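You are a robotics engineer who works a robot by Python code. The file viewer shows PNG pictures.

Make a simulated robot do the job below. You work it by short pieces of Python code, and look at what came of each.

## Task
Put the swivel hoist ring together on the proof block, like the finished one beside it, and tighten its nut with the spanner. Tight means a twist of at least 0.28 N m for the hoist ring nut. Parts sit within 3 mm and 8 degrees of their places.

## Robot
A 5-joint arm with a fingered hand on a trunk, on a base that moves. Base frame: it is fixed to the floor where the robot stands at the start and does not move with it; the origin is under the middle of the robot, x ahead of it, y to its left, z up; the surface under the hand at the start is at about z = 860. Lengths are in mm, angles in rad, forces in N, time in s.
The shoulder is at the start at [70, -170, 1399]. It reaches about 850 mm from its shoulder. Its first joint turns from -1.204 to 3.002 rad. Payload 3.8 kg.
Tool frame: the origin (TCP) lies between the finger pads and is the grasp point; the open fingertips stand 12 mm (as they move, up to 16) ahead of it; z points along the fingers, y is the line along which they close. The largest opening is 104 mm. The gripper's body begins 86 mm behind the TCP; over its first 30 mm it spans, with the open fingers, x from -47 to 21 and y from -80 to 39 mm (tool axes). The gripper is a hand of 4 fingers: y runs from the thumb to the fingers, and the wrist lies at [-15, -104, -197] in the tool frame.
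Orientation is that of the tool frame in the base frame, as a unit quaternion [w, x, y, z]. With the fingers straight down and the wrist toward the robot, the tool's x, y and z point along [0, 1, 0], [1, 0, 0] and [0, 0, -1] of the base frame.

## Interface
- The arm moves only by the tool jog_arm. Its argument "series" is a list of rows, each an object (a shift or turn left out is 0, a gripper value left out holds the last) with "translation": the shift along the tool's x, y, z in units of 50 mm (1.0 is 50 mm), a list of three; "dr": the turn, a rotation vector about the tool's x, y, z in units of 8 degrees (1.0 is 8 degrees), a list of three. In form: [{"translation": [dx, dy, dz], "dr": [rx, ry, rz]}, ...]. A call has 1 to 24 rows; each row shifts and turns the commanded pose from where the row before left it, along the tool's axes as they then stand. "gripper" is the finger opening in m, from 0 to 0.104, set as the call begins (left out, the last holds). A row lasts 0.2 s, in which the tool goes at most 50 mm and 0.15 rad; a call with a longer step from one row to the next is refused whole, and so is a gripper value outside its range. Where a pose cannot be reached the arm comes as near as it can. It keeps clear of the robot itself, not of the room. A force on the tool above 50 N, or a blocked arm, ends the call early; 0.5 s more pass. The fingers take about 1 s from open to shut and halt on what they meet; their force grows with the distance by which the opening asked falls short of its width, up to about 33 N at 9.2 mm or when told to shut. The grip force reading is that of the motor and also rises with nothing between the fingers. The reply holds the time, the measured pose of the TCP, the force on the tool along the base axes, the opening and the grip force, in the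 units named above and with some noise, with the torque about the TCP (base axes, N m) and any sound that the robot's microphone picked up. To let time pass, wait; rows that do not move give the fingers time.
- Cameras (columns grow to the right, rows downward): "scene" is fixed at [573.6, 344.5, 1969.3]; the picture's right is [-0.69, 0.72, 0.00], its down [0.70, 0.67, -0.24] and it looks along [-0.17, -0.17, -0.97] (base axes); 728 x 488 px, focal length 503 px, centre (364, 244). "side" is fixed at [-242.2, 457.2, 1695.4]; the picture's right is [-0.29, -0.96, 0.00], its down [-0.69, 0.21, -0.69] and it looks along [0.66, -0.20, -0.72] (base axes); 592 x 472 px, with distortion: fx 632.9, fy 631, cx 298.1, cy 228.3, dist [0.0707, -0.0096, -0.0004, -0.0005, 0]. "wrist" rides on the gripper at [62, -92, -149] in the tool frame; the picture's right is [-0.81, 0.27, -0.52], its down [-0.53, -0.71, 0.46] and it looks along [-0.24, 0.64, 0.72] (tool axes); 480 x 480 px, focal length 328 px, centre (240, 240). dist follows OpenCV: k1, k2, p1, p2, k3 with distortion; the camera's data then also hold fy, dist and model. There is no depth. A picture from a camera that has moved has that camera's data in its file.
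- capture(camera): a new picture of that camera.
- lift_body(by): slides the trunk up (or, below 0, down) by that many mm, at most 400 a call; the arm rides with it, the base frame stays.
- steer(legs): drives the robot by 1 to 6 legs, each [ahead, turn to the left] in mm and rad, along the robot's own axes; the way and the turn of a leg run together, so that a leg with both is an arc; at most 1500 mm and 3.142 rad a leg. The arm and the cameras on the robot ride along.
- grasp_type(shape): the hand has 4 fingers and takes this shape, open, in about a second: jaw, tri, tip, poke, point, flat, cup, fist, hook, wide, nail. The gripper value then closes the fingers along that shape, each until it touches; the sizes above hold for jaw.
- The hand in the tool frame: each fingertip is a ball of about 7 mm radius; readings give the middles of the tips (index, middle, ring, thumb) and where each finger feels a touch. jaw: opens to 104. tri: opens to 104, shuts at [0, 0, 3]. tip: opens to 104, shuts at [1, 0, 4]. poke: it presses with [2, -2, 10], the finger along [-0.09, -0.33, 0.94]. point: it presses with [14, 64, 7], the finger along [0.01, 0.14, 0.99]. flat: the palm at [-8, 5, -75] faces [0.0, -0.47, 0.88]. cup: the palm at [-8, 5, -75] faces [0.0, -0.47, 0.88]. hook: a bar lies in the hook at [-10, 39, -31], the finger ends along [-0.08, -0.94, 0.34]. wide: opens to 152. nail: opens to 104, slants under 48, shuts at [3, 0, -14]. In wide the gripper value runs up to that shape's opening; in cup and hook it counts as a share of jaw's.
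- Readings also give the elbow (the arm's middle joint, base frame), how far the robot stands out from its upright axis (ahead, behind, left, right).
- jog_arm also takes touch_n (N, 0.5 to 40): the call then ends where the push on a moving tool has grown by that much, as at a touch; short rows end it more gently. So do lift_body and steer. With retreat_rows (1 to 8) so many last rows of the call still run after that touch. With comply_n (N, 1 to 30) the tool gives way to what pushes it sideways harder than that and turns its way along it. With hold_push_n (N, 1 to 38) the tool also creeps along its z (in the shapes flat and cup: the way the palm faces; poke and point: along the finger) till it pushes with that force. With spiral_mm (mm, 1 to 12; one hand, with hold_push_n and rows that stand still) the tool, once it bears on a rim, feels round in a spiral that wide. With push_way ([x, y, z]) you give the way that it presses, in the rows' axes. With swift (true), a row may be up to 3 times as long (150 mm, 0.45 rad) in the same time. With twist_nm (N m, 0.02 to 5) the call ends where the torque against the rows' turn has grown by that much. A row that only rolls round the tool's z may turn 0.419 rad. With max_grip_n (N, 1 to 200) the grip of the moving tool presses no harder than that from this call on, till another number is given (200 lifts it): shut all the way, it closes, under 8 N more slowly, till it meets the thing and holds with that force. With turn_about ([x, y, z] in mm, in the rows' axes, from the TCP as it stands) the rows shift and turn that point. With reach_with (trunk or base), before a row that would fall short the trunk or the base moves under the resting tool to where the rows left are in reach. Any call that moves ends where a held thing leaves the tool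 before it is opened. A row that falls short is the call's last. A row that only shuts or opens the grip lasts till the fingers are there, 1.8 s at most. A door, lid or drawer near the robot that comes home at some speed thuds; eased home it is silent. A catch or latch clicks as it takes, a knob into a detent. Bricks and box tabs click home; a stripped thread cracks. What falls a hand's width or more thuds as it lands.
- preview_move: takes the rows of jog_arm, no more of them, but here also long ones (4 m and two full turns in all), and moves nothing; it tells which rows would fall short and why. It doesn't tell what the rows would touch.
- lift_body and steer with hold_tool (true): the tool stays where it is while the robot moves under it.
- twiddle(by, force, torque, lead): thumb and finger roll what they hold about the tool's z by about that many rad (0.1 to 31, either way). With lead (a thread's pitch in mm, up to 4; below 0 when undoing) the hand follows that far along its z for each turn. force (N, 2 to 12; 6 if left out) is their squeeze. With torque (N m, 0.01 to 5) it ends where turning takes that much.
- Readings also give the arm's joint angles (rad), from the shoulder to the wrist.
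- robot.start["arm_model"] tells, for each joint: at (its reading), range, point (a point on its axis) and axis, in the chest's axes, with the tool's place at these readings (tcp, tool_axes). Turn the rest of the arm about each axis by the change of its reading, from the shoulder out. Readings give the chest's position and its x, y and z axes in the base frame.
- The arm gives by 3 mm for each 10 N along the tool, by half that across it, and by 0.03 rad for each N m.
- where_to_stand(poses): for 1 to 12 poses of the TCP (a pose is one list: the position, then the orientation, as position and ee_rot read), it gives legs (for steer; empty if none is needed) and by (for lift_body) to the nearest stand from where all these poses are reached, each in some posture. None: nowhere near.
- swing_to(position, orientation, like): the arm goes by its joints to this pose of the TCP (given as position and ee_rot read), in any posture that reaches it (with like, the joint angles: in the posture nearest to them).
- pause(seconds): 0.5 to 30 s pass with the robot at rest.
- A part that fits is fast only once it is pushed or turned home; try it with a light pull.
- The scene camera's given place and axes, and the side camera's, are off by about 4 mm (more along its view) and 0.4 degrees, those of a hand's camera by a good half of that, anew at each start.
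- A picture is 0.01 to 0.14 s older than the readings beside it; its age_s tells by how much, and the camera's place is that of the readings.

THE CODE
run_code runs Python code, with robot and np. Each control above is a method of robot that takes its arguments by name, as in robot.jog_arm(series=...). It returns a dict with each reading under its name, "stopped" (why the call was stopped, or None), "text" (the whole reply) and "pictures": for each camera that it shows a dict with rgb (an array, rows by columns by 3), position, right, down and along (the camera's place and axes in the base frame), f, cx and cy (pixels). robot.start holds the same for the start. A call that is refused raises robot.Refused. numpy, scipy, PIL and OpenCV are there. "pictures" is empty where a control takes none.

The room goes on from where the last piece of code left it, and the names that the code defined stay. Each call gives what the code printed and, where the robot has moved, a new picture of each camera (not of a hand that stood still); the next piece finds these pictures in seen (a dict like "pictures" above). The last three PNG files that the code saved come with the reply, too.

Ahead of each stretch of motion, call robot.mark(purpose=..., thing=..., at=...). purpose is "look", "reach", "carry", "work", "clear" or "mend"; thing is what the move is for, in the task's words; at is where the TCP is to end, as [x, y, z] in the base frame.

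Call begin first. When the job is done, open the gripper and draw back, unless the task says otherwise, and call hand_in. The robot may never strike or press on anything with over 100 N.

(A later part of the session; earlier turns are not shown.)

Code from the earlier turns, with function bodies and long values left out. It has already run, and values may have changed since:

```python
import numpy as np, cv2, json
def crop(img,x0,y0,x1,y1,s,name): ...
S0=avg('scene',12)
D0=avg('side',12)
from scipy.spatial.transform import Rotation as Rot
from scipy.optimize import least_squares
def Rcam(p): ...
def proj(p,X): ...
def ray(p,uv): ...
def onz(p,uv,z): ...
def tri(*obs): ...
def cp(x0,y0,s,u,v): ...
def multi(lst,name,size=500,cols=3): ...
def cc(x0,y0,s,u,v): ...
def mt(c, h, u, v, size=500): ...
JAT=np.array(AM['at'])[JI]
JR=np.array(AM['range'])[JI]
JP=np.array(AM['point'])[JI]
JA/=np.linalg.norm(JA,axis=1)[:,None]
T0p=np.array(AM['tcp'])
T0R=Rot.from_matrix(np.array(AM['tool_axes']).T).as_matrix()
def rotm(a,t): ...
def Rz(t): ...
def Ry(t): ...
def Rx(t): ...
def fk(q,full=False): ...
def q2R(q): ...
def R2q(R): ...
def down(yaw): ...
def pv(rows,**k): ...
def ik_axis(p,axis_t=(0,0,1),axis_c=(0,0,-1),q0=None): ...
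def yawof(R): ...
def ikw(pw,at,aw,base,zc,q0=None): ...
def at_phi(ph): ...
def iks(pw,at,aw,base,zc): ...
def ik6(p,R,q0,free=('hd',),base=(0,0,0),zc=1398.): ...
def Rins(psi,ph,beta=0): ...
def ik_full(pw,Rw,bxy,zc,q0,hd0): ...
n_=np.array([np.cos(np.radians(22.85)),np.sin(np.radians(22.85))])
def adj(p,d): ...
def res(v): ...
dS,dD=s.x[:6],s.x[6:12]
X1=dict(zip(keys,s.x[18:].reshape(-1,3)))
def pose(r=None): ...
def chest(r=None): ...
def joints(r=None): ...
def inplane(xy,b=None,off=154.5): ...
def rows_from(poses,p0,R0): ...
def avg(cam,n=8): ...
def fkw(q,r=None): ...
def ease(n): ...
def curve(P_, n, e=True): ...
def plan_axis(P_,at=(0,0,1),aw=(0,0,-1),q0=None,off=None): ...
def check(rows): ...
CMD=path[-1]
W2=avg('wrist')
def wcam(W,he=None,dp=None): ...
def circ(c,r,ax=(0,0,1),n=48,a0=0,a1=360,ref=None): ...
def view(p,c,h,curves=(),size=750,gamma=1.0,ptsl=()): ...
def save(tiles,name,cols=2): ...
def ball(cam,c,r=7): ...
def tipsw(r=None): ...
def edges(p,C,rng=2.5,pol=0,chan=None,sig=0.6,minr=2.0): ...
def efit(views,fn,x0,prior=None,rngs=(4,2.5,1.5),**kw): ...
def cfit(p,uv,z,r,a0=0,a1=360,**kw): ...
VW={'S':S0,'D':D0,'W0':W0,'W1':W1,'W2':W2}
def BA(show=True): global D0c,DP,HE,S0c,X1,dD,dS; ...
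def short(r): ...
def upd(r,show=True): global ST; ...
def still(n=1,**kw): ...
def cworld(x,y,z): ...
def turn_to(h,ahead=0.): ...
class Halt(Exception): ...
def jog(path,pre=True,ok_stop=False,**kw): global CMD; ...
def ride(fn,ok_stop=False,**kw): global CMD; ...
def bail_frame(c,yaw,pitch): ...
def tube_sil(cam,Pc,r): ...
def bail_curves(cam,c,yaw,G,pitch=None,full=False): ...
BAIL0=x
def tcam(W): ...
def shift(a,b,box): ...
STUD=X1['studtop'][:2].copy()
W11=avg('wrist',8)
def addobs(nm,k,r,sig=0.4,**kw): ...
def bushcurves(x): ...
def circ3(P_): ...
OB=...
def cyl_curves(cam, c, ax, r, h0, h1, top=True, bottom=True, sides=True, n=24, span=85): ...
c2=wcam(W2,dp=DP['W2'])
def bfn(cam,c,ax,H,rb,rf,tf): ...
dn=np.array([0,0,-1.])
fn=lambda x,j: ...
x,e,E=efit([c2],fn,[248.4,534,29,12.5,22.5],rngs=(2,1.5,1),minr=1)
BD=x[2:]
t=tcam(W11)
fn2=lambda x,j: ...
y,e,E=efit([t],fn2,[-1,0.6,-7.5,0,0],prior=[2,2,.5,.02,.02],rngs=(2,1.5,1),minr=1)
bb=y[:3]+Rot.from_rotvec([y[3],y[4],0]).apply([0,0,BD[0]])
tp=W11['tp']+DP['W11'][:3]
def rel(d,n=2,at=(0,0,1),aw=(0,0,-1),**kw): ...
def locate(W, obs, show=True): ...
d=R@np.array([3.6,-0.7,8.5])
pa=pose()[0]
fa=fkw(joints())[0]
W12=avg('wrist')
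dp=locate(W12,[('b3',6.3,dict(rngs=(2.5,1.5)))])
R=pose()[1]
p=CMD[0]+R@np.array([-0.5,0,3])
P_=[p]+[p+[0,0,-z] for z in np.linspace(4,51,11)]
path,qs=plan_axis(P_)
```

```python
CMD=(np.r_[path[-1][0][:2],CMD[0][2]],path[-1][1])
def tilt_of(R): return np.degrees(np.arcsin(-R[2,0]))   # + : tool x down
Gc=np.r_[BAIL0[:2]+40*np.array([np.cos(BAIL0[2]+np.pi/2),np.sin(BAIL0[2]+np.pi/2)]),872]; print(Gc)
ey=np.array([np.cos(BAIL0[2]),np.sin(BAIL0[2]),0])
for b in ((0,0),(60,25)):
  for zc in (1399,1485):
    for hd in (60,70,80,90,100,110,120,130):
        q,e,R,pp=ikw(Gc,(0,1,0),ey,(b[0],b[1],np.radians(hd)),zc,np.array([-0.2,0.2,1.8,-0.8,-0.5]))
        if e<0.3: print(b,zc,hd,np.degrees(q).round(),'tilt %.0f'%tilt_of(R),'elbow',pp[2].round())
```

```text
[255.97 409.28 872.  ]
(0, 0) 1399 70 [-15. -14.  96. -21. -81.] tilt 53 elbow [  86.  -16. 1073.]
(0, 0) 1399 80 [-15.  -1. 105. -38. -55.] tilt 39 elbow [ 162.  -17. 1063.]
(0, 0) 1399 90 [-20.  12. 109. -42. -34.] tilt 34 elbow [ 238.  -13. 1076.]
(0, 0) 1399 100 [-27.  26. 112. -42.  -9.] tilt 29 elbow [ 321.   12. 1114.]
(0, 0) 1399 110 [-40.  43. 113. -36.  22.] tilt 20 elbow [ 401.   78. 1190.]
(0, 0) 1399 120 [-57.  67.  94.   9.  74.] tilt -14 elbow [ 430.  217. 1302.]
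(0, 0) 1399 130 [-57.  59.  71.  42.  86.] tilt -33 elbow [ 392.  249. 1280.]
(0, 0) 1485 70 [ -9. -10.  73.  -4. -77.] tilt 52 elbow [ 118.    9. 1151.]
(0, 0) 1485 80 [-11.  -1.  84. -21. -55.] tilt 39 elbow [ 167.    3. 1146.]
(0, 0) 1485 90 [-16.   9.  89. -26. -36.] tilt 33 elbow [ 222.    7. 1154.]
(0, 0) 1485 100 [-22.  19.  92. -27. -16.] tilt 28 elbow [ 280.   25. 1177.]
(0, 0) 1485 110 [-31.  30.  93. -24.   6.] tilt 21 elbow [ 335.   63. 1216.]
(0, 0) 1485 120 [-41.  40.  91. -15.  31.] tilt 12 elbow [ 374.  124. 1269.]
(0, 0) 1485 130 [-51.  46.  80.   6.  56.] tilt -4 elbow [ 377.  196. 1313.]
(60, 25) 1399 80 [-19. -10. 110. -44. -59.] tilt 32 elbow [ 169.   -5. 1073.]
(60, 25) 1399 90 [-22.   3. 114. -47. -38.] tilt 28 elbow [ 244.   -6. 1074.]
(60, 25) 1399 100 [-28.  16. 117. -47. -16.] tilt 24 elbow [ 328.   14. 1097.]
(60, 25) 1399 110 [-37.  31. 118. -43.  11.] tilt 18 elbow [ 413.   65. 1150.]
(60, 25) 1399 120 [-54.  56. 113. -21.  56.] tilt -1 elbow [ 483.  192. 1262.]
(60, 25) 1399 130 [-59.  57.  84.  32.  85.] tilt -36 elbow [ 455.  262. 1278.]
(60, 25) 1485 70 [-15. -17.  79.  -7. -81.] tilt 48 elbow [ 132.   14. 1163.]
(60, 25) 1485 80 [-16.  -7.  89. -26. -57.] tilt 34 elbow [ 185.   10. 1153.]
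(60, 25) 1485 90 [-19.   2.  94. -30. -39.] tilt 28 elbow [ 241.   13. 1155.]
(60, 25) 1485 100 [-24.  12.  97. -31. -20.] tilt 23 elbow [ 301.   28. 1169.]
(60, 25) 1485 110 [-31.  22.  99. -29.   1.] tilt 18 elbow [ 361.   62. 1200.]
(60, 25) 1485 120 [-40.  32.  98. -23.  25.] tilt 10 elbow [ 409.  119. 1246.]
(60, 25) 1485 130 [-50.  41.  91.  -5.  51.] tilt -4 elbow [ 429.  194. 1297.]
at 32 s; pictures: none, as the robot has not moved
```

```python
import time
t0=time.time()
rng=np.random.default_rng(0)
# vectorised FK sampling: find configurations with the pin axis level and the closing line level
def rotv(a,t):
    K=np.array([[0,-a[2],a[1]],[a[2],0,-a[0]],[-a[1],a[0],0]]); return np.eye(3)+np.sin(t)[:,None,None]*K+(1-np.cos(t))[:,None,None]*(K@K)
def fkv(Q):
    n=len(Q);R=np.tile(np.eye(3),(n,1,1));t=np.zeros((n,3));pp=[]
    for i in range(5):
        pp.append(R@JP[i]+t); Ri=rotv(JA[i],Q[:,i]-JAT[i]); ti=JP[i]-Ri@JP[i]; t=(R@ti[...,None])[...,0]+t; R=R@Ri
    return R@T0p+t,R@T0R,pp
keep=[]
for it in range(10):
    Q=rng.uniform(JR[:,0]+0.08,JR[:,1]-0.08,(400000,5)); P_,R,pp=fkv(Q)
    m=(np.abs(R[:,2,1])<0.14)&(R[:,2,2]<-0.6)&(R[:,2,2]>-0.92)&(P_[:,2]>-590)&(P_[:,2]<-200)&(pp[2][:,2]>P_[:,2]+100)
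    keep.append((Q[m],P_[m],R[m]))
Q=np.vstack([k[0] for k in keep]);P_=np.vstack([k[1] for k in keep]);R=np.vstack([k[2] for k in keep])
dh=R[:,:2,2]/np.linalg.norm(R[:,:2,2],axis=1)[:,None]; sc=P_[:,:2]+60*dh; rr=np.linalg.norm(sc,axis=1)
hd=np.degrees(np.arctan2(48.3,440)-np.arctan2(sc[:,1],sc[:,0])); psi=(np.degrees(np.arctan2(dh[:,1],dh[:,0]))+hd)%360; optB=R[:,2,0]>0
for lo,hi in((380,420),(420,470),(470,560)):
  for ob in(True,False):
    m=(rr>lo)&(rr<hi)&(optB==ob)&(hd>-30)&(hd<130); print(lo,hi,'B' if ob else 'A',{int(b):int(n) for b,n in zip(np.arange(0,360,15),np.histogram(psi[m],np.arange(0,361,15))[0]) if n})
print(time.time()-t0)
```

```text
380 420 B {0: 7, 15: 2, 45: 11, 60: 45, 75: 58, 90: 49, 105: 50, 120: 51, 135: 39, 150: 49, 165: 44, 180: 21, 195: 15, 210: 9, 225: 6, 240: 1, 255: 2, 270: 2}
380 420 A {0: 46, 15: 31, 30: 16, 45: 21, 60: 19, 75: 19, 90: 10, 105: 12, 120: 3, 135: 3, 150: 2, 165: 1, 255: 6, 270: 12, 285: 12, 315: 1, 330: 21, 345: 44}
420 470 B {0: 11, 15: 4, 45: 17, 60: 60, 75: 77, 90: 73, 105: 70, 120: 75, 135: 51, 150: 66, 165: 52, 180: 26, 195: 27, 210: 19, 225: 5, 255: 1, 270: 8, 285: 1, 345: 5}
420 470 A {0: 48, 15: 58, 30: 48, 45: 50, 60: 43, 75: 35, 90: 20, 105: 12, 120: 5, 135: 1, 150: 1, 165: 6, 180: 6, 195: 4, 210: 1, 225: 1, 240: 3, 255: 10, 270: 24, 285: 33, 315: 3, 330: 58, 345: 57}
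470 560 B {0: 32, 15: 19, 30: 5, 45: 40, 60: 179, 75: 218, 90: 161, 105: 155, 120: 147, 135: 141, 150: 159, 165: 114, 180: 109, 195: 41, 210: 18, 225: 5, 270: 5, 285: 13, 300: 3, 345: 8}
470 560 A {0: 132, 15: 159, 30: 144, 45: 98, 60: 102, 75: 60, 90: 40, 105: 11, 120: 2, 135: 4, 150: 1, 180: 17, 195: 14, 210: 17, 225: 13, 240: 24, 255: 26, 270: 47, 285: 108, 300: 74, 315: 43, 330: 123, 345: 148}
20.509153366088867
at 32 s; pictures: none, as the robot has not moved
```

```python
from scipy.optimize import brentq
def arc_end(b,h,L,d): 
    ch=L*(np.sinc(d/2/np.pi)); return np.array(b[:2])+ch*np.array([np.cos(h+d/2),np.sin(h+d/2)]),h+d
def arc_to(xy,L,yoff=-154.5,rng=(0.05,1.5)):
    c,h=chest()
    def g(d):
        b,h1=arc_end(c,h,L,d); return (Rz(h1).T@np.r_[np.array(xy[:2])-b,0])[1]-yoff
    d=brentq(g,*rng); b,h1=arc_end(c,h,L,d); return d,b,h1,(Rz(h1).T@np.r_[np.array(xy[:2])-b,0])[0]
RING=X1['ring'][:2].copy()
d,b,h1,xr=arc_to(RING,105); print(np.degrees(d),b,np.degrees(h1),xr,b@n_)
robot.mark(purpose='clear',thing='bush of the hoist ring',at=[float(CMD[0][0]),float(CMD[0][1]),960])
still(1,gripper=0.046)
robot.mark(purpose='reach',thing='brass body of the hoist ring',at=[*RING.tolist(),876])
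p=CMD[0]; e=cworld(xr-25,-154.5,965)
path,qs=plan_axis(curve([p,p+[0,0,60],p+[0,0,75],[*p[:2],975],e],9)); print(np.array([a[0] for a in path]))
jog(path,gripper=0.076)
W13=avg('wrist')
ride(robot.steer,legs=[[105.,float(d)]])
W14=avg('wrist'); c=wcam(W14)
save([view(c,proj(c,X1['ring'])[0],60,[circ(X1['ring'],28),circ(X1['ring'],13.5)],gamma=0.7,size=900)],'a.png')
```

```text
38.09504217783474 [72.69 74.17] 64.58834875548129 631.8813255817191 95.79221093083939
clock: 33.7 | position: [441.3, 48.4, 901.1] | force: [-1.7, -0.4, 0.8] | mean force: [0.28, 0.21, 0.03] | ft_torque: [-0.03, 0.02, 0.0] | grip_width: 44.5 | gripper_force: 0.1 | fingertips: [[8.8, 29.2, 5.0], [-9.3, 30.6, 4.5], [-24.4, -6.6, -56.2], [0.4, -30.8, 2.7]] | joint angles: [-0.209, -0.005, 0.0, 2.018, 0.0, -1.161, -0.012]
[[438.67  49.1  920.12]
 [439.25  49.38 945.62]
 [453.64  56.33 968.86]
 [483.88  70.93 971.5 ]
 [515.22  86.06 970.49]
 [545.61 100.72 968.88]
 [573.2  114.04 967.29]
 [596.14 125.12 965.95]
 [612.57 133.05 965.  ]]
clock: 36.1 | position: [614.2, 134.5, 964.7] | force: [0.5, -0.1, 0.0] | ft_torque: [0.0, 0.03, -0.01] | grip_width: 78.7 | gripper_force: 0.0 | fingertips: [[8.8, 45.2, 4.4], [-8.8, 45.3, 3.9], [-24.7, -6.5, -55.5], [-0.8, -45.5, 3.1]] | joint angles: [0.391, 0.0, 0.0, 1.513, 0.0, -1.253, 0.0]
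   cmd [612.57 133.05 965.  ] fk [614.89 134.2  964.43] yaw 26.5
clock: 38.4 | position: [469.6, 561.2, 964.0] | force: [-0.2, -0.6, -0.2] | ft_torque: [-0.01, 0.0, 0.0] | grip_width: 78.7 | gripper_force: 0.0 | fingertips: [[8.8, 45.2, 4.4], [-8.8, 45.3, 3.9], [-24.7, -6.5, -55.5], [-0.8, -45.5, 3.1]] | joint angles: [0.391, 0.0, 0.0, 1.511, 0.0, -1.253, 0.0]
   chest [  73.4   73.7 1399.3] heading 64.98 cmd [470.16 558.65 965.4 ] fk [471.14 560.75 964.06]
at 38 s; pictures: scene, wrist, side, a.png
```

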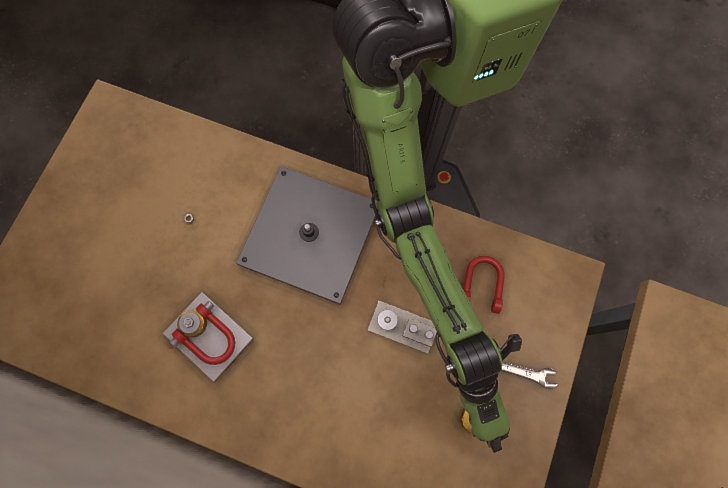

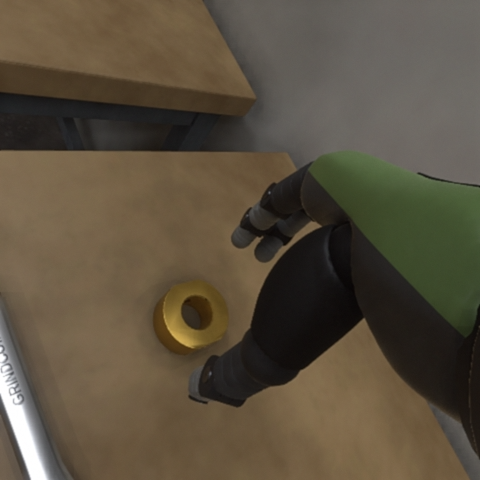

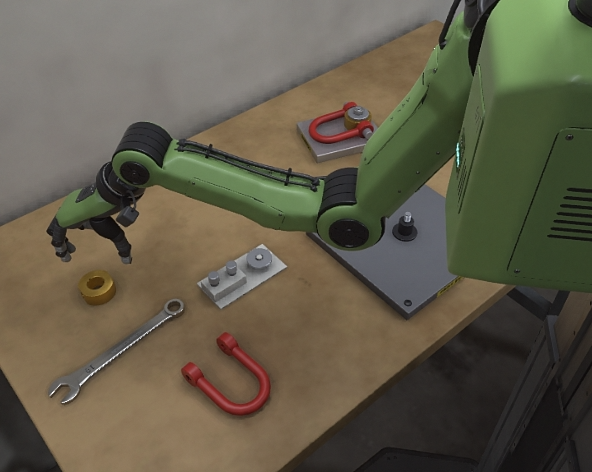

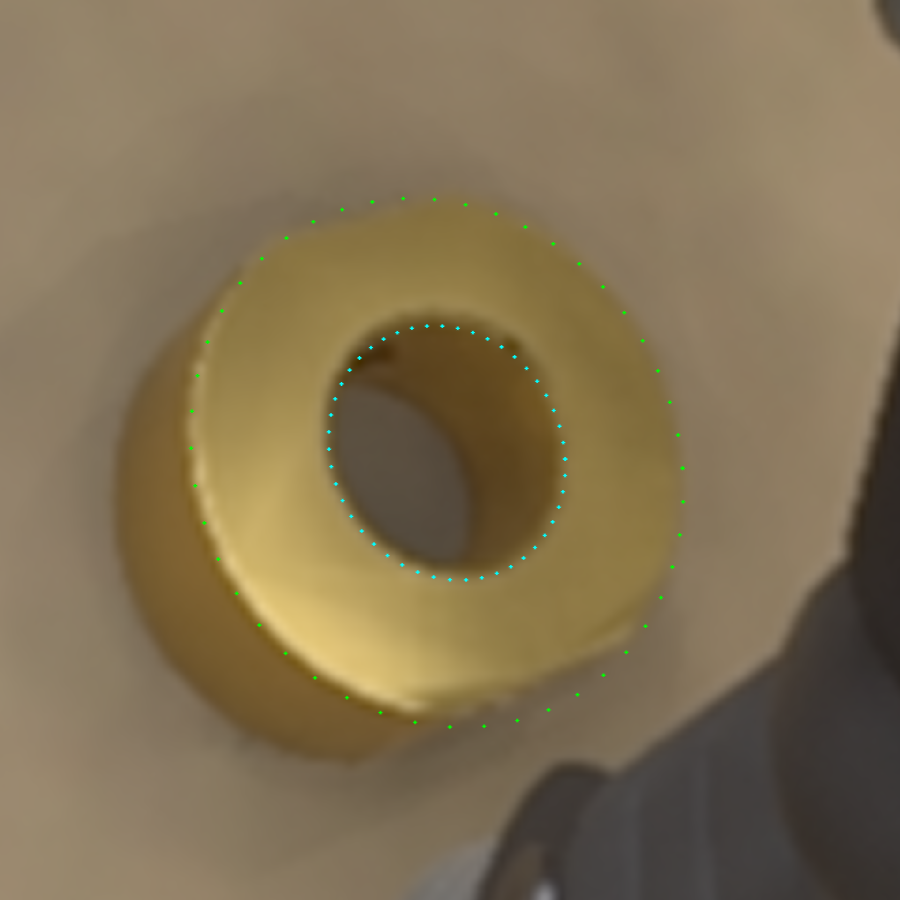

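```python
def ring_top(c,yaw,R_,af,ax=(0,0,1),n=18):
    ax=np.array(ax,float); e=np.array([np.cos(yaw),np.sin(yaw),0]); e=e-ax*(e@ax); e/=np.linalg.norm(e); b=np.cross(ax,e); a=np.degrees(np.arccos(af/R_)); w=np.sqrt(R_**2-af**2); s=np.linspace(-w+2,w-2,12)[:,None]
    return [circ(c,R_,ax,n=n,a0=a+4,a1=176-a,ref=e),circ(c,R_,ax,n=n,a0=184+a,a1=356-a,ref=e),c+af*e+s*b,c-af*e+s*b]
c14=wcam(W14); VW['W14']=W14
vs=[c14]
def fn(x,j):
    c=np.array([x[0],x[1],859.6+x[5]]); cam=vs[j]
    return ring_top(c-[0,0,.4],x[2],x[3],x[4])+[circ(c,x[6],n=40)]+cyl_curves(cam,c,dn,x[3],0,x[5]-0.4,top=False,sides=False,span=55)
x,e,E=efit(vs,fn,[483.3,579.3,np.radians(115),28.3,25.7,24,13.6],rngs=(2.5,1.5,1),minr=1); print(x,np.degrees(x[2]),e); RG=x
S0c=adj(S0,dS);D0c=adj(D0,dD)
T=[view(c14,(192,317),50,fn(x,0),gamma=0.7)]
vs=[S0c,D0c]; T+=[view(S0c,(475,419),20,fn(x,0)),view(D0c,(97,287),24,fn(x,1))]
T.append(view(W13,(240,240),240))
save(T,'a.png')
```

```text
[482.86 579.26   1.93  27.84  25.54  24.65  13.89] 110.86174751407026 0.27844115356353744
at 38 s; pictures: a.png
```

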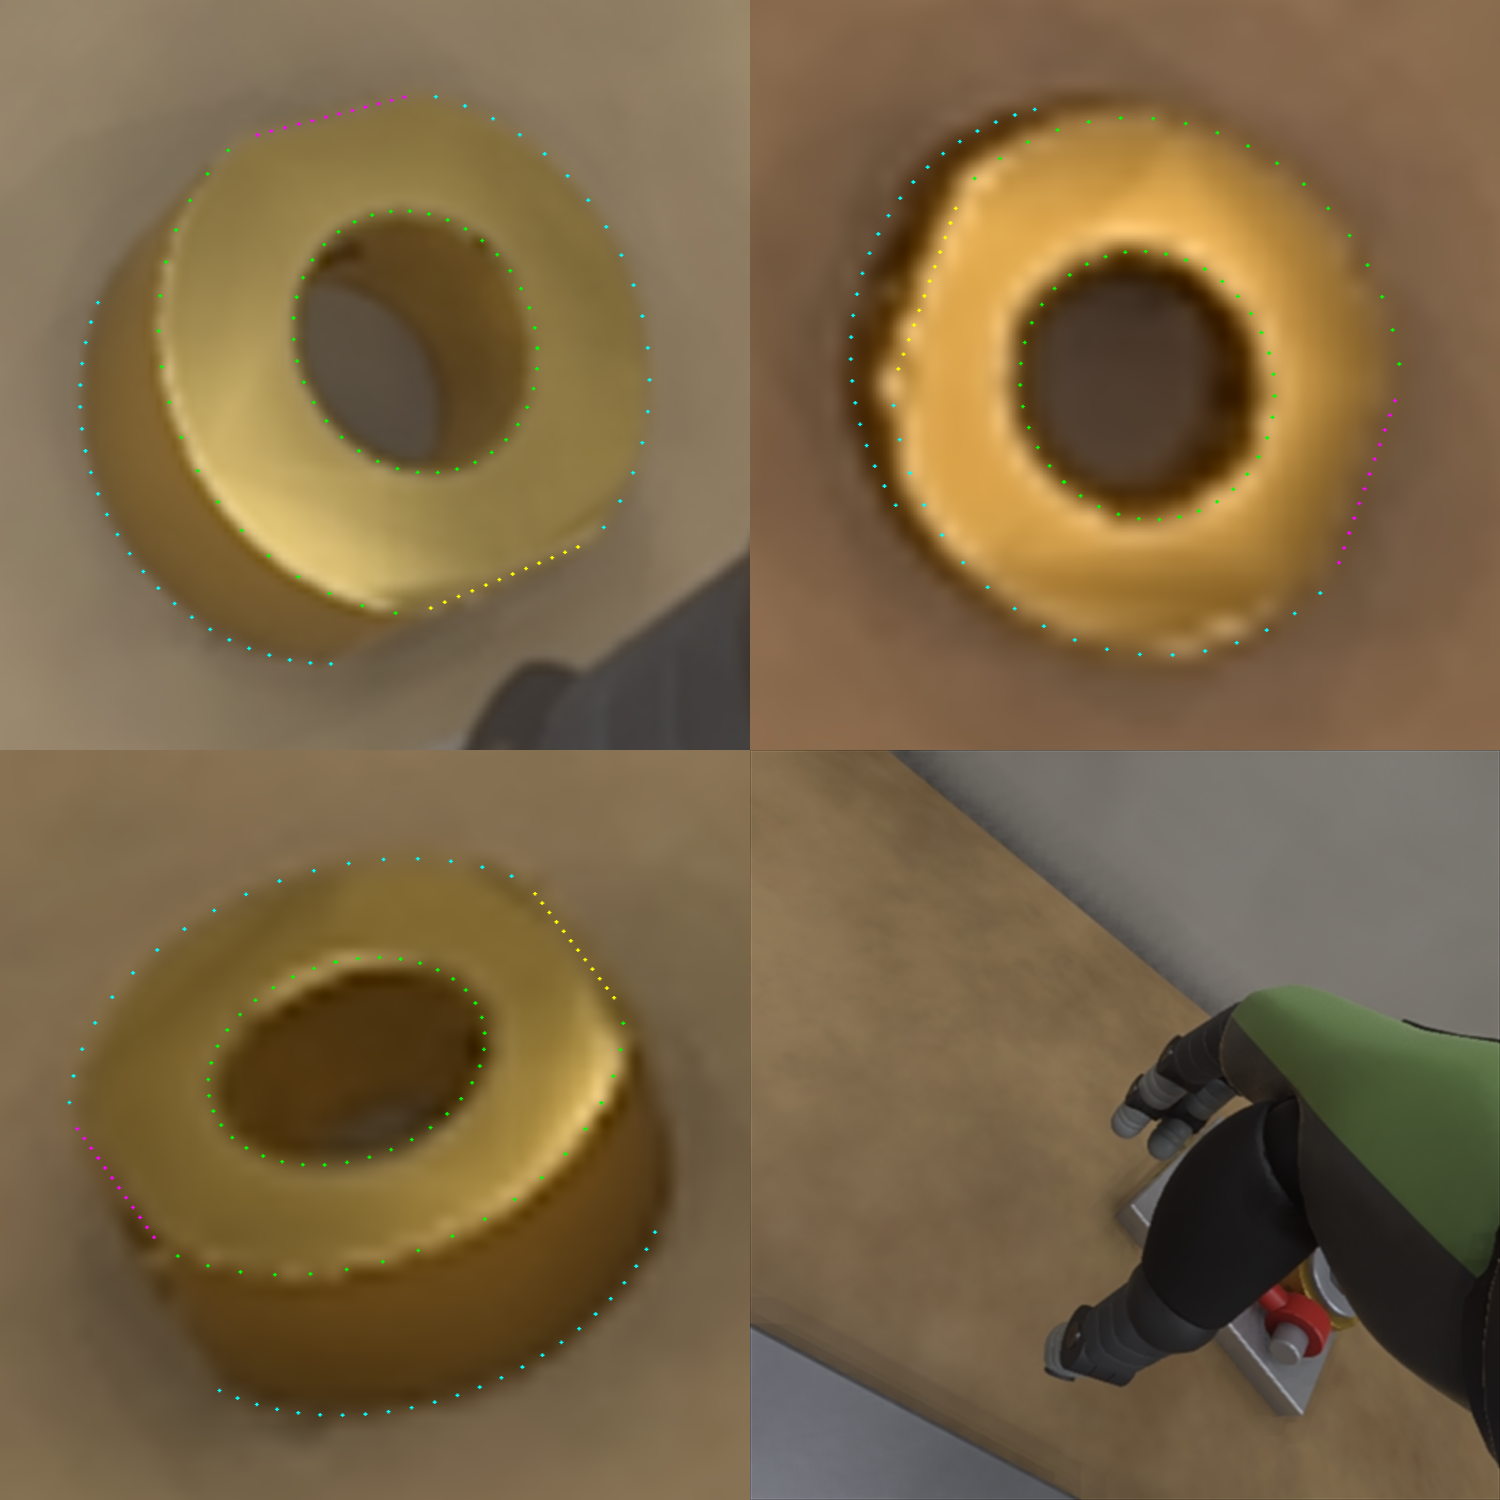

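```python
RING=RG[:2].copy(); OB.append(('W14','ring',proj(c14,[*RING,884.2])[0],0.4))
off=pose()[0]-CMD[0]; print('off',off)
tgt=np.r_[RING,878.]-np.r_[0.6*pose()[1][:2,1],0]-np.r_[off[:2]*0.5,0]
path,qs=plan_axis(curve([CMD[0],[*tgt[:2],935],[*tgt[:2],915],tgt],5))
jog(path,gripper=0.068)
Wa=avg('wrist',4)
still(1,gripper=0.0,max_grip_n=11)
Wb=avg('wrist',4)
```

```text
off [-0.56  2.55 -1.4 ]
clock: 39.9 | position: [483.7, 579.3, 875.0] | force: [0.4, 0.4, -0.2] | ft_torque: [-0.01, 0.01, 0.04] | grip_width: 65.8 | gripper_force: 0.0 | fingertips: [[9.3, 40.6, 3.9], [-8.4, 40.9, 3.7], [-24.7, -6.5, -55.5], [0.1, -41.3, 2.6]] | joint angles: [0.449, 0.005, 0.0, 1.112, 0.0, -0.913, 0.009]
   cmd [482.88 577.44 878.  ] fk [482.16 579.91 875.83] yaw 64.3
clock: 42.1 | position: [483.8, 579.3, 874.7] | force: [0.3, 0.1, 0.5] | mean force: [-0.09, 0.0, -0.04] | ft_torque: [0.04, 0.01, -0.02] | grip_width: 47.8 | gripper_force: 11.2 | fingertips: [[8.8, 30.1, 3.7], [-9.2, 29.9, 3.7], [-25.0, -5.8, -65.0], [0.2, -33.7, 2.8]] | touch: [[8.2, 25.4, 4.5], [-8.5, 24.6, 4.3], -, [-0.4, -29.1, 3.3]] | joint angles: [0.449, 0.007, 0.0, 1.11, 0.0, -0.909, 0.01]
at 42 s; pictures: scene, wrist, side
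```

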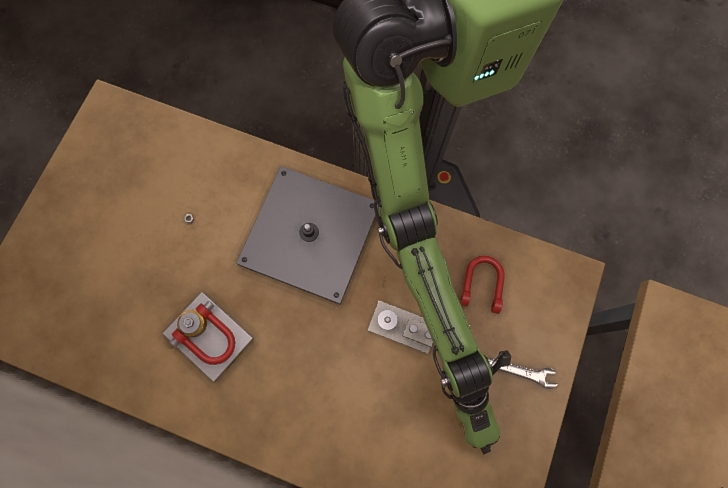

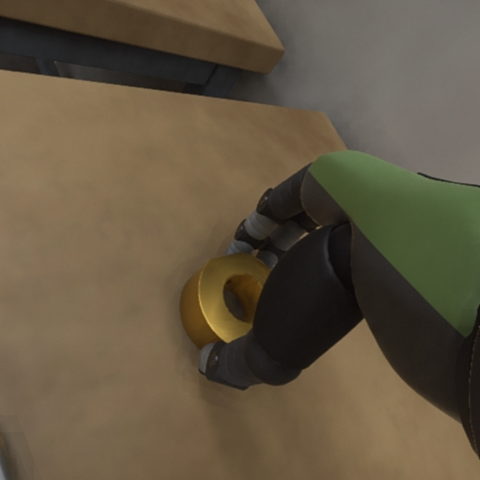

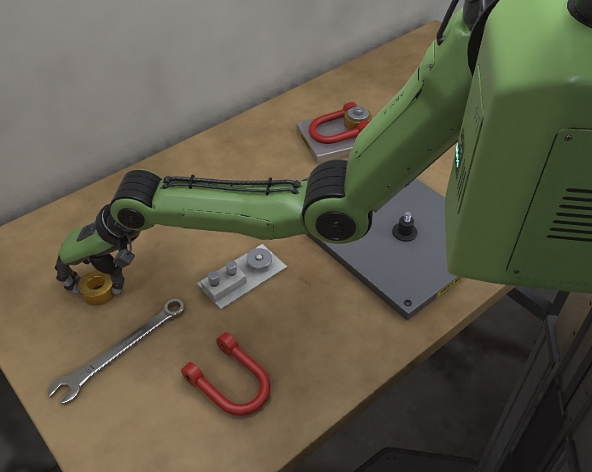

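```python
robot.mark(purpose='carry',thing='brass body of the hoist ring',at=[*STUD.tolist(),899])
rel([0,0,12],3)
Wc=avg('wrist',4); print(shift(Wb,Wc,(200,275,255,330)))
save([view(w,(230,305),60,gamma=0.6,size=500) for w in (Wa,Wb,Wc)],'a.png',cols=3)
```

```text
clock: 43.1 | position: [484.2, 579.5, 888.0] | force: [0.9, 0.1, -3.6] | ft_torque: [0.04, 0.03, -0.02] | grip_width: 47.4 | gripper_force: 10.9 | fingertips: [[8.8, 30.1, 3.7], [-9.2, 29.9, 3.7], [-25.0, -5.8, -65.0], [0.2, -33.7, 2.8]] | touch: [[8.1, 24.6, 3.7], [-7.9, 26.2, 3.9], -, [-0.6, -28.6, 2.5]] | joint angles: [0.445, 0.007, 0.0, 1.161, 0.0, -0.956, 0.009]
   cmd [482.88 577.44 890.  ] fk [483.87 580.18 888.1 ] yaw 64.3
[0.56 0.08]
at 43 s; pictures: scene, wrist, side, a.png
```

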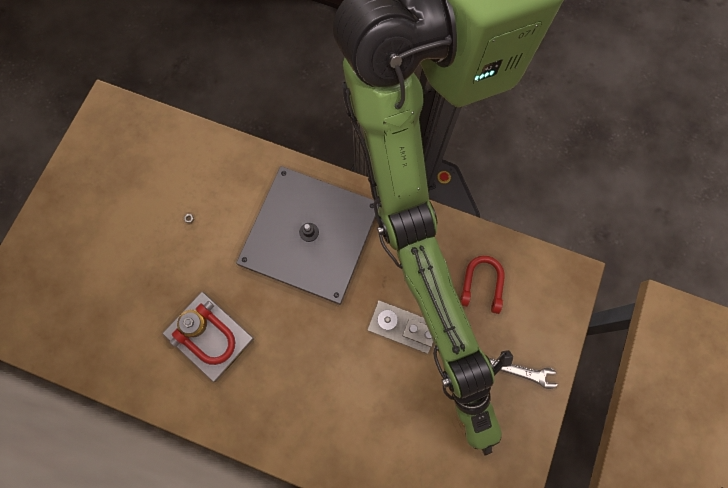

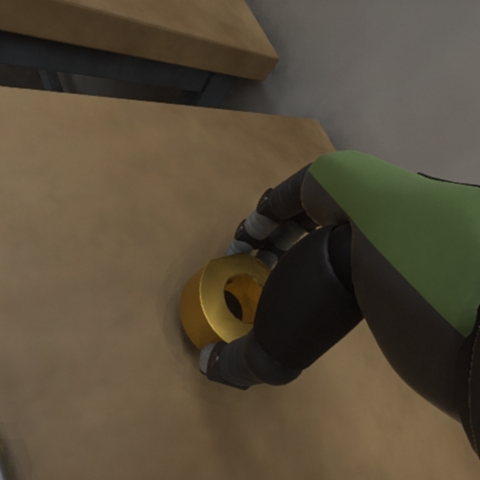

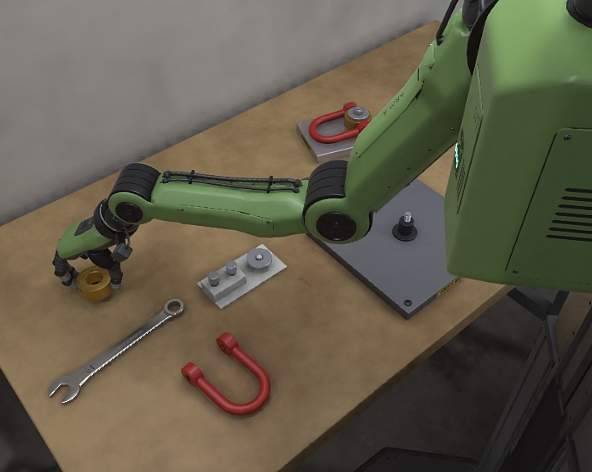

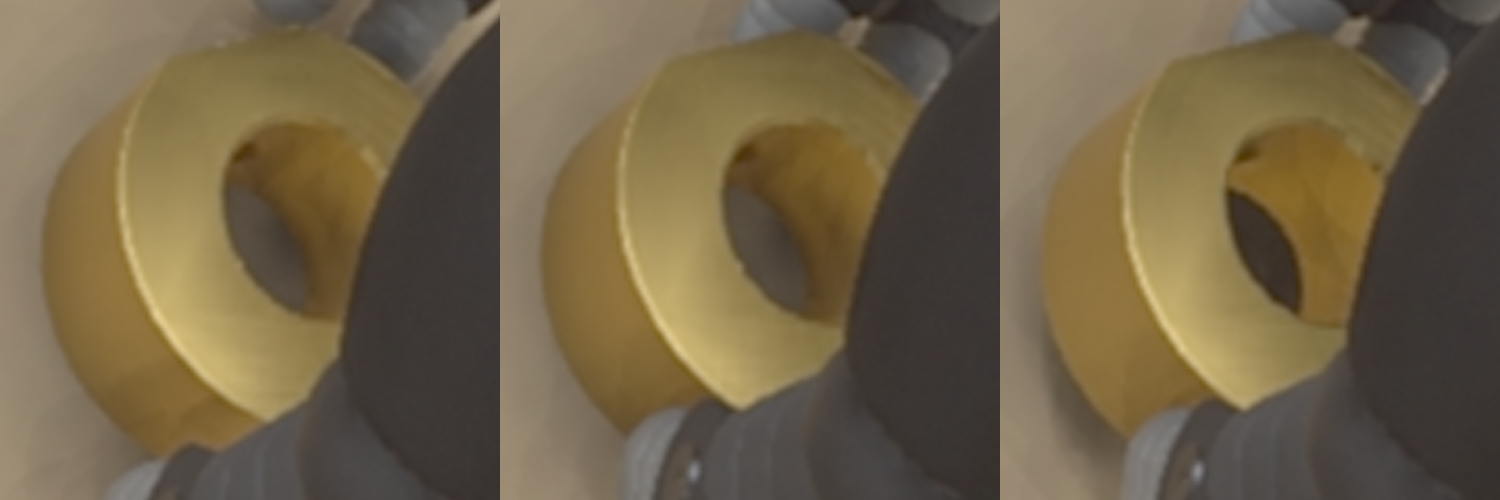

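```python
d,b,h1,xr=arc_to(STUD,-105,rng=(-1.2,-0.1)); print(np.degrees(d),b,np.degrees(h1),xr)
p=CMD[0]; e=cworld(xr,-154.5,957)
path,qs=plan_axis(curve([p,p+[0,0,55],[*p[:2],960],e],13))
jog(path)
Wd=avg('wrist',4); sh=shift(Wc,Wd,(200,275,225,330)); print(sh)
if np.abs(sh).max()>2.5: raise Halt('slip')
ride(robot.steer,legs=[[-105.,float(d)]])
W15=avg('wrist'); print(shift(Wc,W15,(200,275,225,330)))
t=tcam(W15)
def fn(x,j):
    c=np.array(x[:3]); ax=Rot.from_rotvec([x[3],x[4],0]).apply([0,0,1]); e=np.array([np.sin(x[5]),np.cos(x[5]),0]); e-=ax*(e@ax); b=np.cross(e,ax); s=np.linspace(-9,9,12)[:,None]
    return [circ(c+.4*ax,27.85,ax,n=24,a0=-55,a1=15),c+25.5*e+s*b+.4*ax,circ(c,13.85,ax,n=30,a0=-75,a1=110),circ(c+24.2*ax,27.85,ax,n=24,a0=-50,a1=25)]
y,e,E=efit([t],fn,[0,-1.4,-9.5,0,0,np.radians(46.5)],prior=[2,2,.5,.02,.02,.1],rngs=(3,1.5,1),minr=1); print(y,np.degrees(y[3:]),e)
save([view(t,(230,305),60,fn(y,0),gamma=0.6,size=900)],'a.png')
```

```text
-38.27299552765334 [0.3  0.27] 26.702149641458114 414.28569624695643
clock: 46.1 | position: [388.3, 384.7, 954.2] | force: [-0.5, -1.0, -3.6] | ft_torque: [-0.01, -0.03, 0.0] | grip_width: 47.3 | gripper_force: 11.1 | fingertips: [[8.8, 30.1, 3.7], [-9.2, 29.9, 3.7], [-24.7, -4.0, -65.0], [0.2, -33.7, 2.8]] | touch: [[7.5, 25.3, 4.3], [-8.0, 26.2, 3.9], -, [0.6, -28.9, 3.3]] | joint angles: [-0.175, -0.002, 0.0, 2.176, 0.0, -1.351, 0.0]
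   cmd [387.34 384.24 957.  ] fk [386.75 384.81 953.2 ] yaw 65.0
[-0.22 -0.56]
clock: 48.4 | position: [444.2, 54.2, 954.0] | force: [0.0, -0.1, -3.7] | ft_torque: [0.01, 0.01, 0.02] | grip_width: 47.3 | gripper_force: 10.9 | fingertips: [[8.8, 30.1, 3.7], [-9.2, 29.9, 3.7], [-24.7, -4.0, -65.0], [0.2, -33.7, 2.8]] | touch: [[8.3, 25.4, 3.6], [-8.8, 26.5, 3.9], -, [0.0, -29.2, 2.6]] | joint angles: [-0.171, -0.005, 0.0, 2.173, 0.0, -1.351, -0.002]
   chest [   4.4    0.8 1398.4] heading 27.08 cmd [444.27  52.18 957.3 ] fk [444.96  54.62 953.78]
[-0.05 -0.16]
[-0.41 -1.97 -9.28  0.01  0.02  0.83] [ 0.29  1.11 47.59] 0.4121189293264621
at 48 s; pictures: scene, wrist, side, a.png
```

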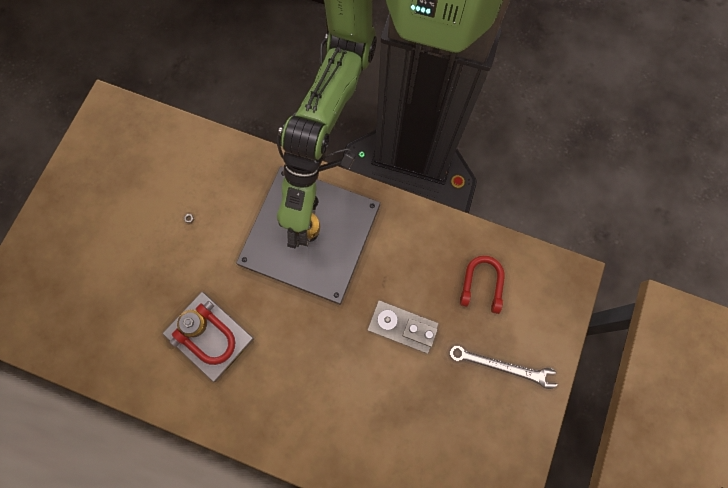

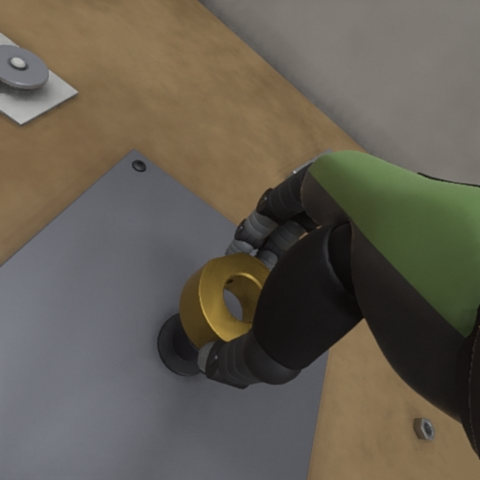

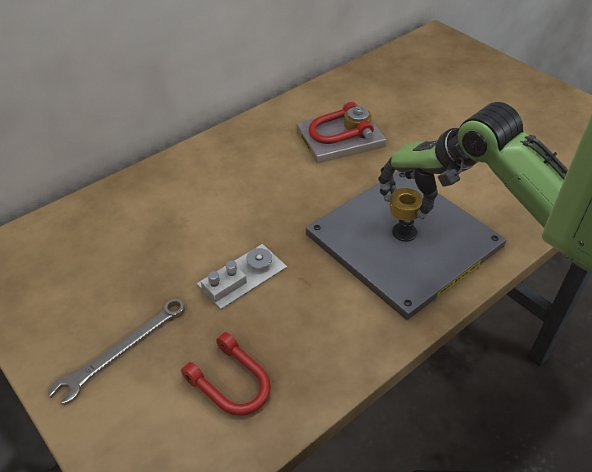

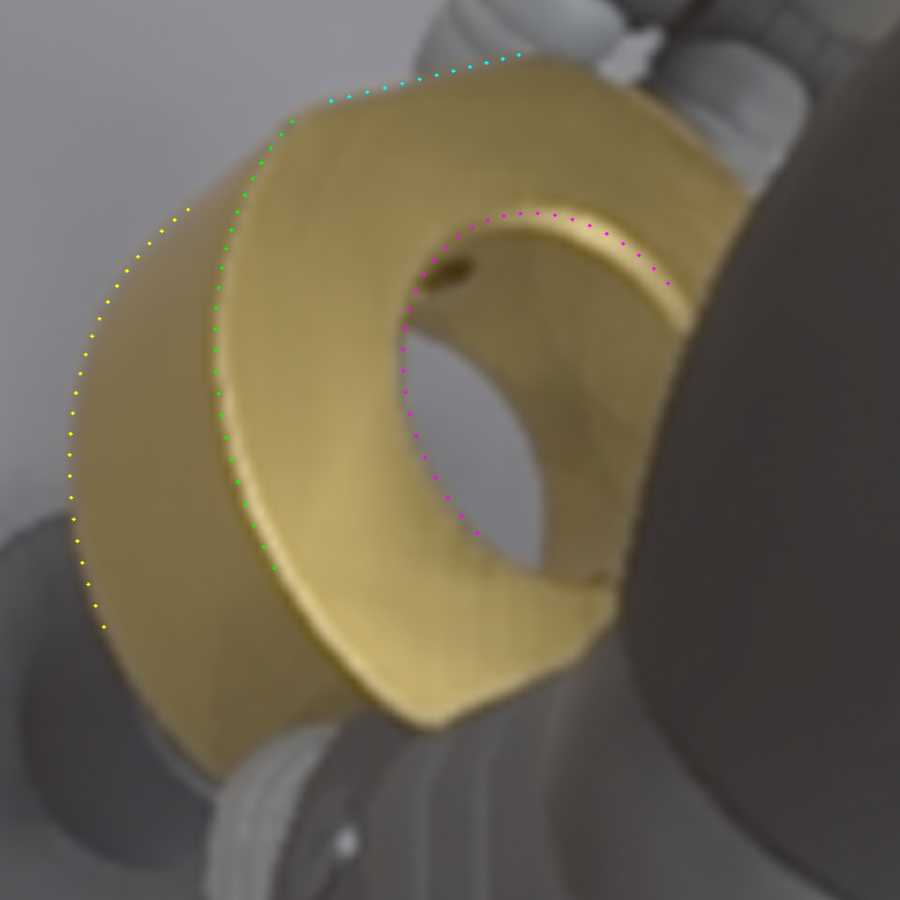

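```python
dp=locate(W15,[('b3',6.3,dict(rngs=(2.5,1.5)))])
c=wcam(W15,dp=dp)
x,e,E=efit([c],lambda x,j:cyl_curves(c,np.array([x[0],x[1],879.6]),dn,22.0,-3,0,top=False,sides=False,span=70),STUD,rngs=(2.5,1.5)); print('flange',x,e,STUD)
tp=W15['tp']+dp[:3]; R=W15['tR']; rb=np.array([-0.1,-2.0,15.0])
d=np.r_[0.5*(x+STUD),912.5]-(tp+R@rb); print(d)
pa=pose()[0]; fa=fkw(joints())[0]
path,qs=plan_axis(curve([CMD[0],CMD[0]+[d[0],d[1],-6],CMD[0]+d],4)); jog(path)
print('got',pose()[0]-pa,fkw(joints())[0]-fa)
W16=avg('wrist'); dp=locate(W16,[('b3',6.3,dict(rngs=(2.5,1.5)))]); c=wcam(W16,dp=dp)
print('bush top in tool',W16['tR'].T@(np.r_[STUD,908.6]-W16['tp']-dp[:3]),shift(W15,W16,(200,275,225,330)))
save([view(c,(220,315),60,[circ([*STUD,879.6],22),circ([*STUD,908.6],13),circ(X1['studtop'],5)],gamma=0.6,size=800)],'a.png')
```

```text
pose corr [-0.25  0.24 -0.05] [0.03 0.06 0.13] 0.21161537990576904
flange [440.68  47.74] 0.1390236748822343 [439.83  48.4 ]
[ -1.96  -5.43 -26.44]
clock: 49.5 | position: [442.5, 50.1, 926.8] | force: [-0.2, -0.8, -3.0] | ft_torque: [0.01, -0.05, -0.02] | grip_width: 47.6 | gripper_force: 10.7 | fingertips: [[9.2, 29.0, 3.4], [-9.2, 29.9, 3.7], [-24.7, -4.0, -65.0], [0.2, -33.7, 2.8]] | touch: [[7.9, 25.9, 4.7], [-8.7, 25.3, 3.5], -, [-0.6, -28.7, 3.2]] | joint angles: [-0.206, 0.007, 0.0, 2.105, 0.0, -1.248, 0.014]
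   cmd [442.31  46.75 930.86] fk [443.18  50.09 927.63] yaw 26.5
got [ -1.7  -4.1 -27.2] [ -1.78  -4.53 -26.15]
pose corr [-0.42 -0.82 -0.91] [-0.47  0.2   0.04] 2.8081698981164416
bush top in tool [ 0.19 -2.51 17.27] [-1.05  0.6 ]
at 50 s; pictures: scene, wrist, side, a.png
```

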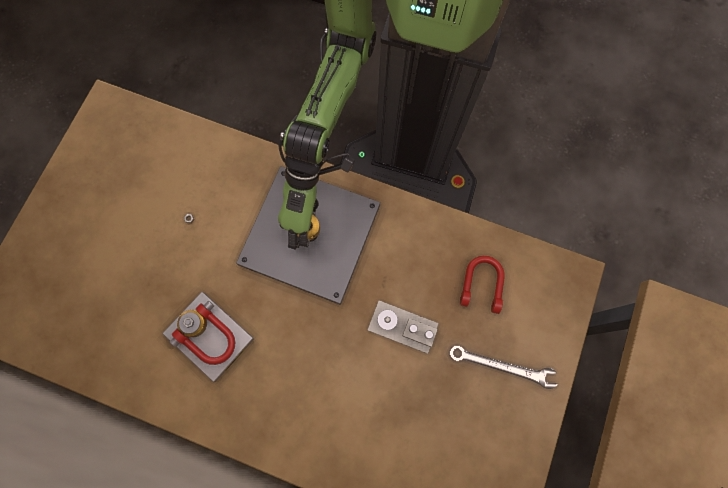

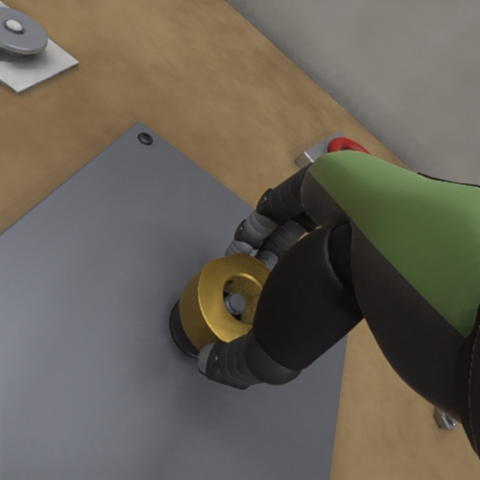

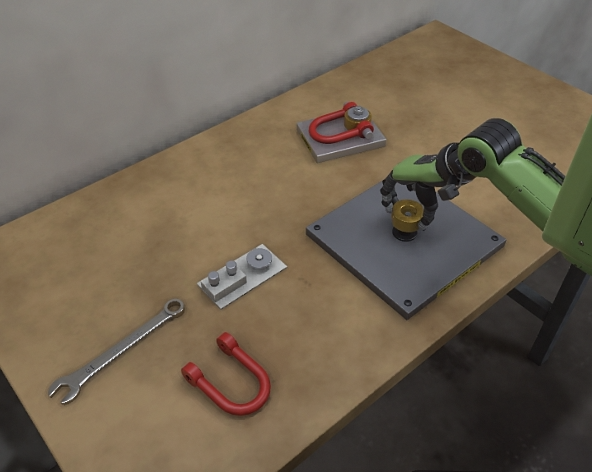

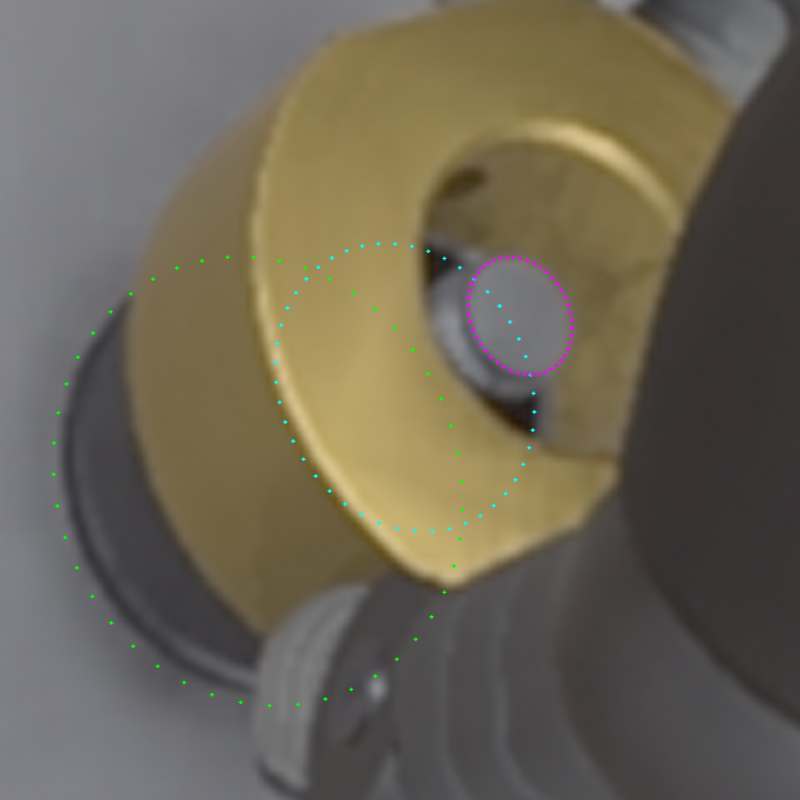

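```python
def jog(path,pre=True,ok_stop=False,**kw):
    global CMD
    rows=rows_from(path,*CMD); start=CMD
    if pre and not check(rows): raise Halt('not in reach')
    r=upd(robot.jog_arm(series=rows,**kw)); CMD=path[-1]
    if r['stopped']:
        m=fkw(joints())
        if "row's line" in r['stopped'] or "row's line" in r['text']:
            import re; k=int(re.search(r'row (\d+)',r['text'][r['text'].index('stopped'):]).group(1))
            pp=[start]+list(path); best=None
            for i in range(max(0,k-4),k):
                a,b=pp[i],pp[i+1]; v=b[0]-a[0]; s=np.clip((m[0]-a[0])@v/max(v@v,1e-9),0,1); q=a[0]+s*v; dd=np.linalg.norm(q-m[0])
                if best is None or dd<best[0]: best=(dd,q,a[1]@Rot.from_rotvec(s*Rot.from_matrix(a[1].T@b[1]).as_rotvec()).as_matrix())
            CMD=(best[1],best[2])
        else: CMD=m
    print('   cmd',CMD[0],'fk',fkw(joints())[0],'yaw %.1f'%np.degrees(yawof(pose()[1])))
    if r['stopped'] and not ok_stop: raise Halt(r['stopped'])
    return r
p=CMD[0]+[0.2,-0.4,-2]
path,qs=plan_axis([p]+[p+[0,0,-z] for z in np.linspace(4,29,7)])
r=jog(path,touch_n=6,ok_stop=True)
```

```text
clock: 51.8 | position: [442.8, 49.0, 902.2] | force: [1.0, -0.4, -1.2] | ft_torque: [0.04, 0.03, -0.01] | grip_width: 47.6 | gripper_force: 10.9 | fingertips: [[9.2, 29.0, 3.4], [-9.9, 30.5, 2.6], [-24.7, -4.0, -65.0], [1.1, -34.8, 3.7]] | touch: [[8.1, 24.7, 4.1], [-8.4, 25.3, 3.4], -, [-1.2, -28.9, 2.7]] | joint angles: [-0.218, 0.009, 0.0, 2.025, 0.0, -1.157, 0.023] | stopped in row 8: the force on the tool changed by as much as was asked; the commanded pose now lies on the row's line, as far along as the tool got
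   cmd [442.51  46.35 901.9 ] fk [443.22  49.6  901.9 ] yaw 26.1
at 52 s; pictures: scene, wrist, side
```

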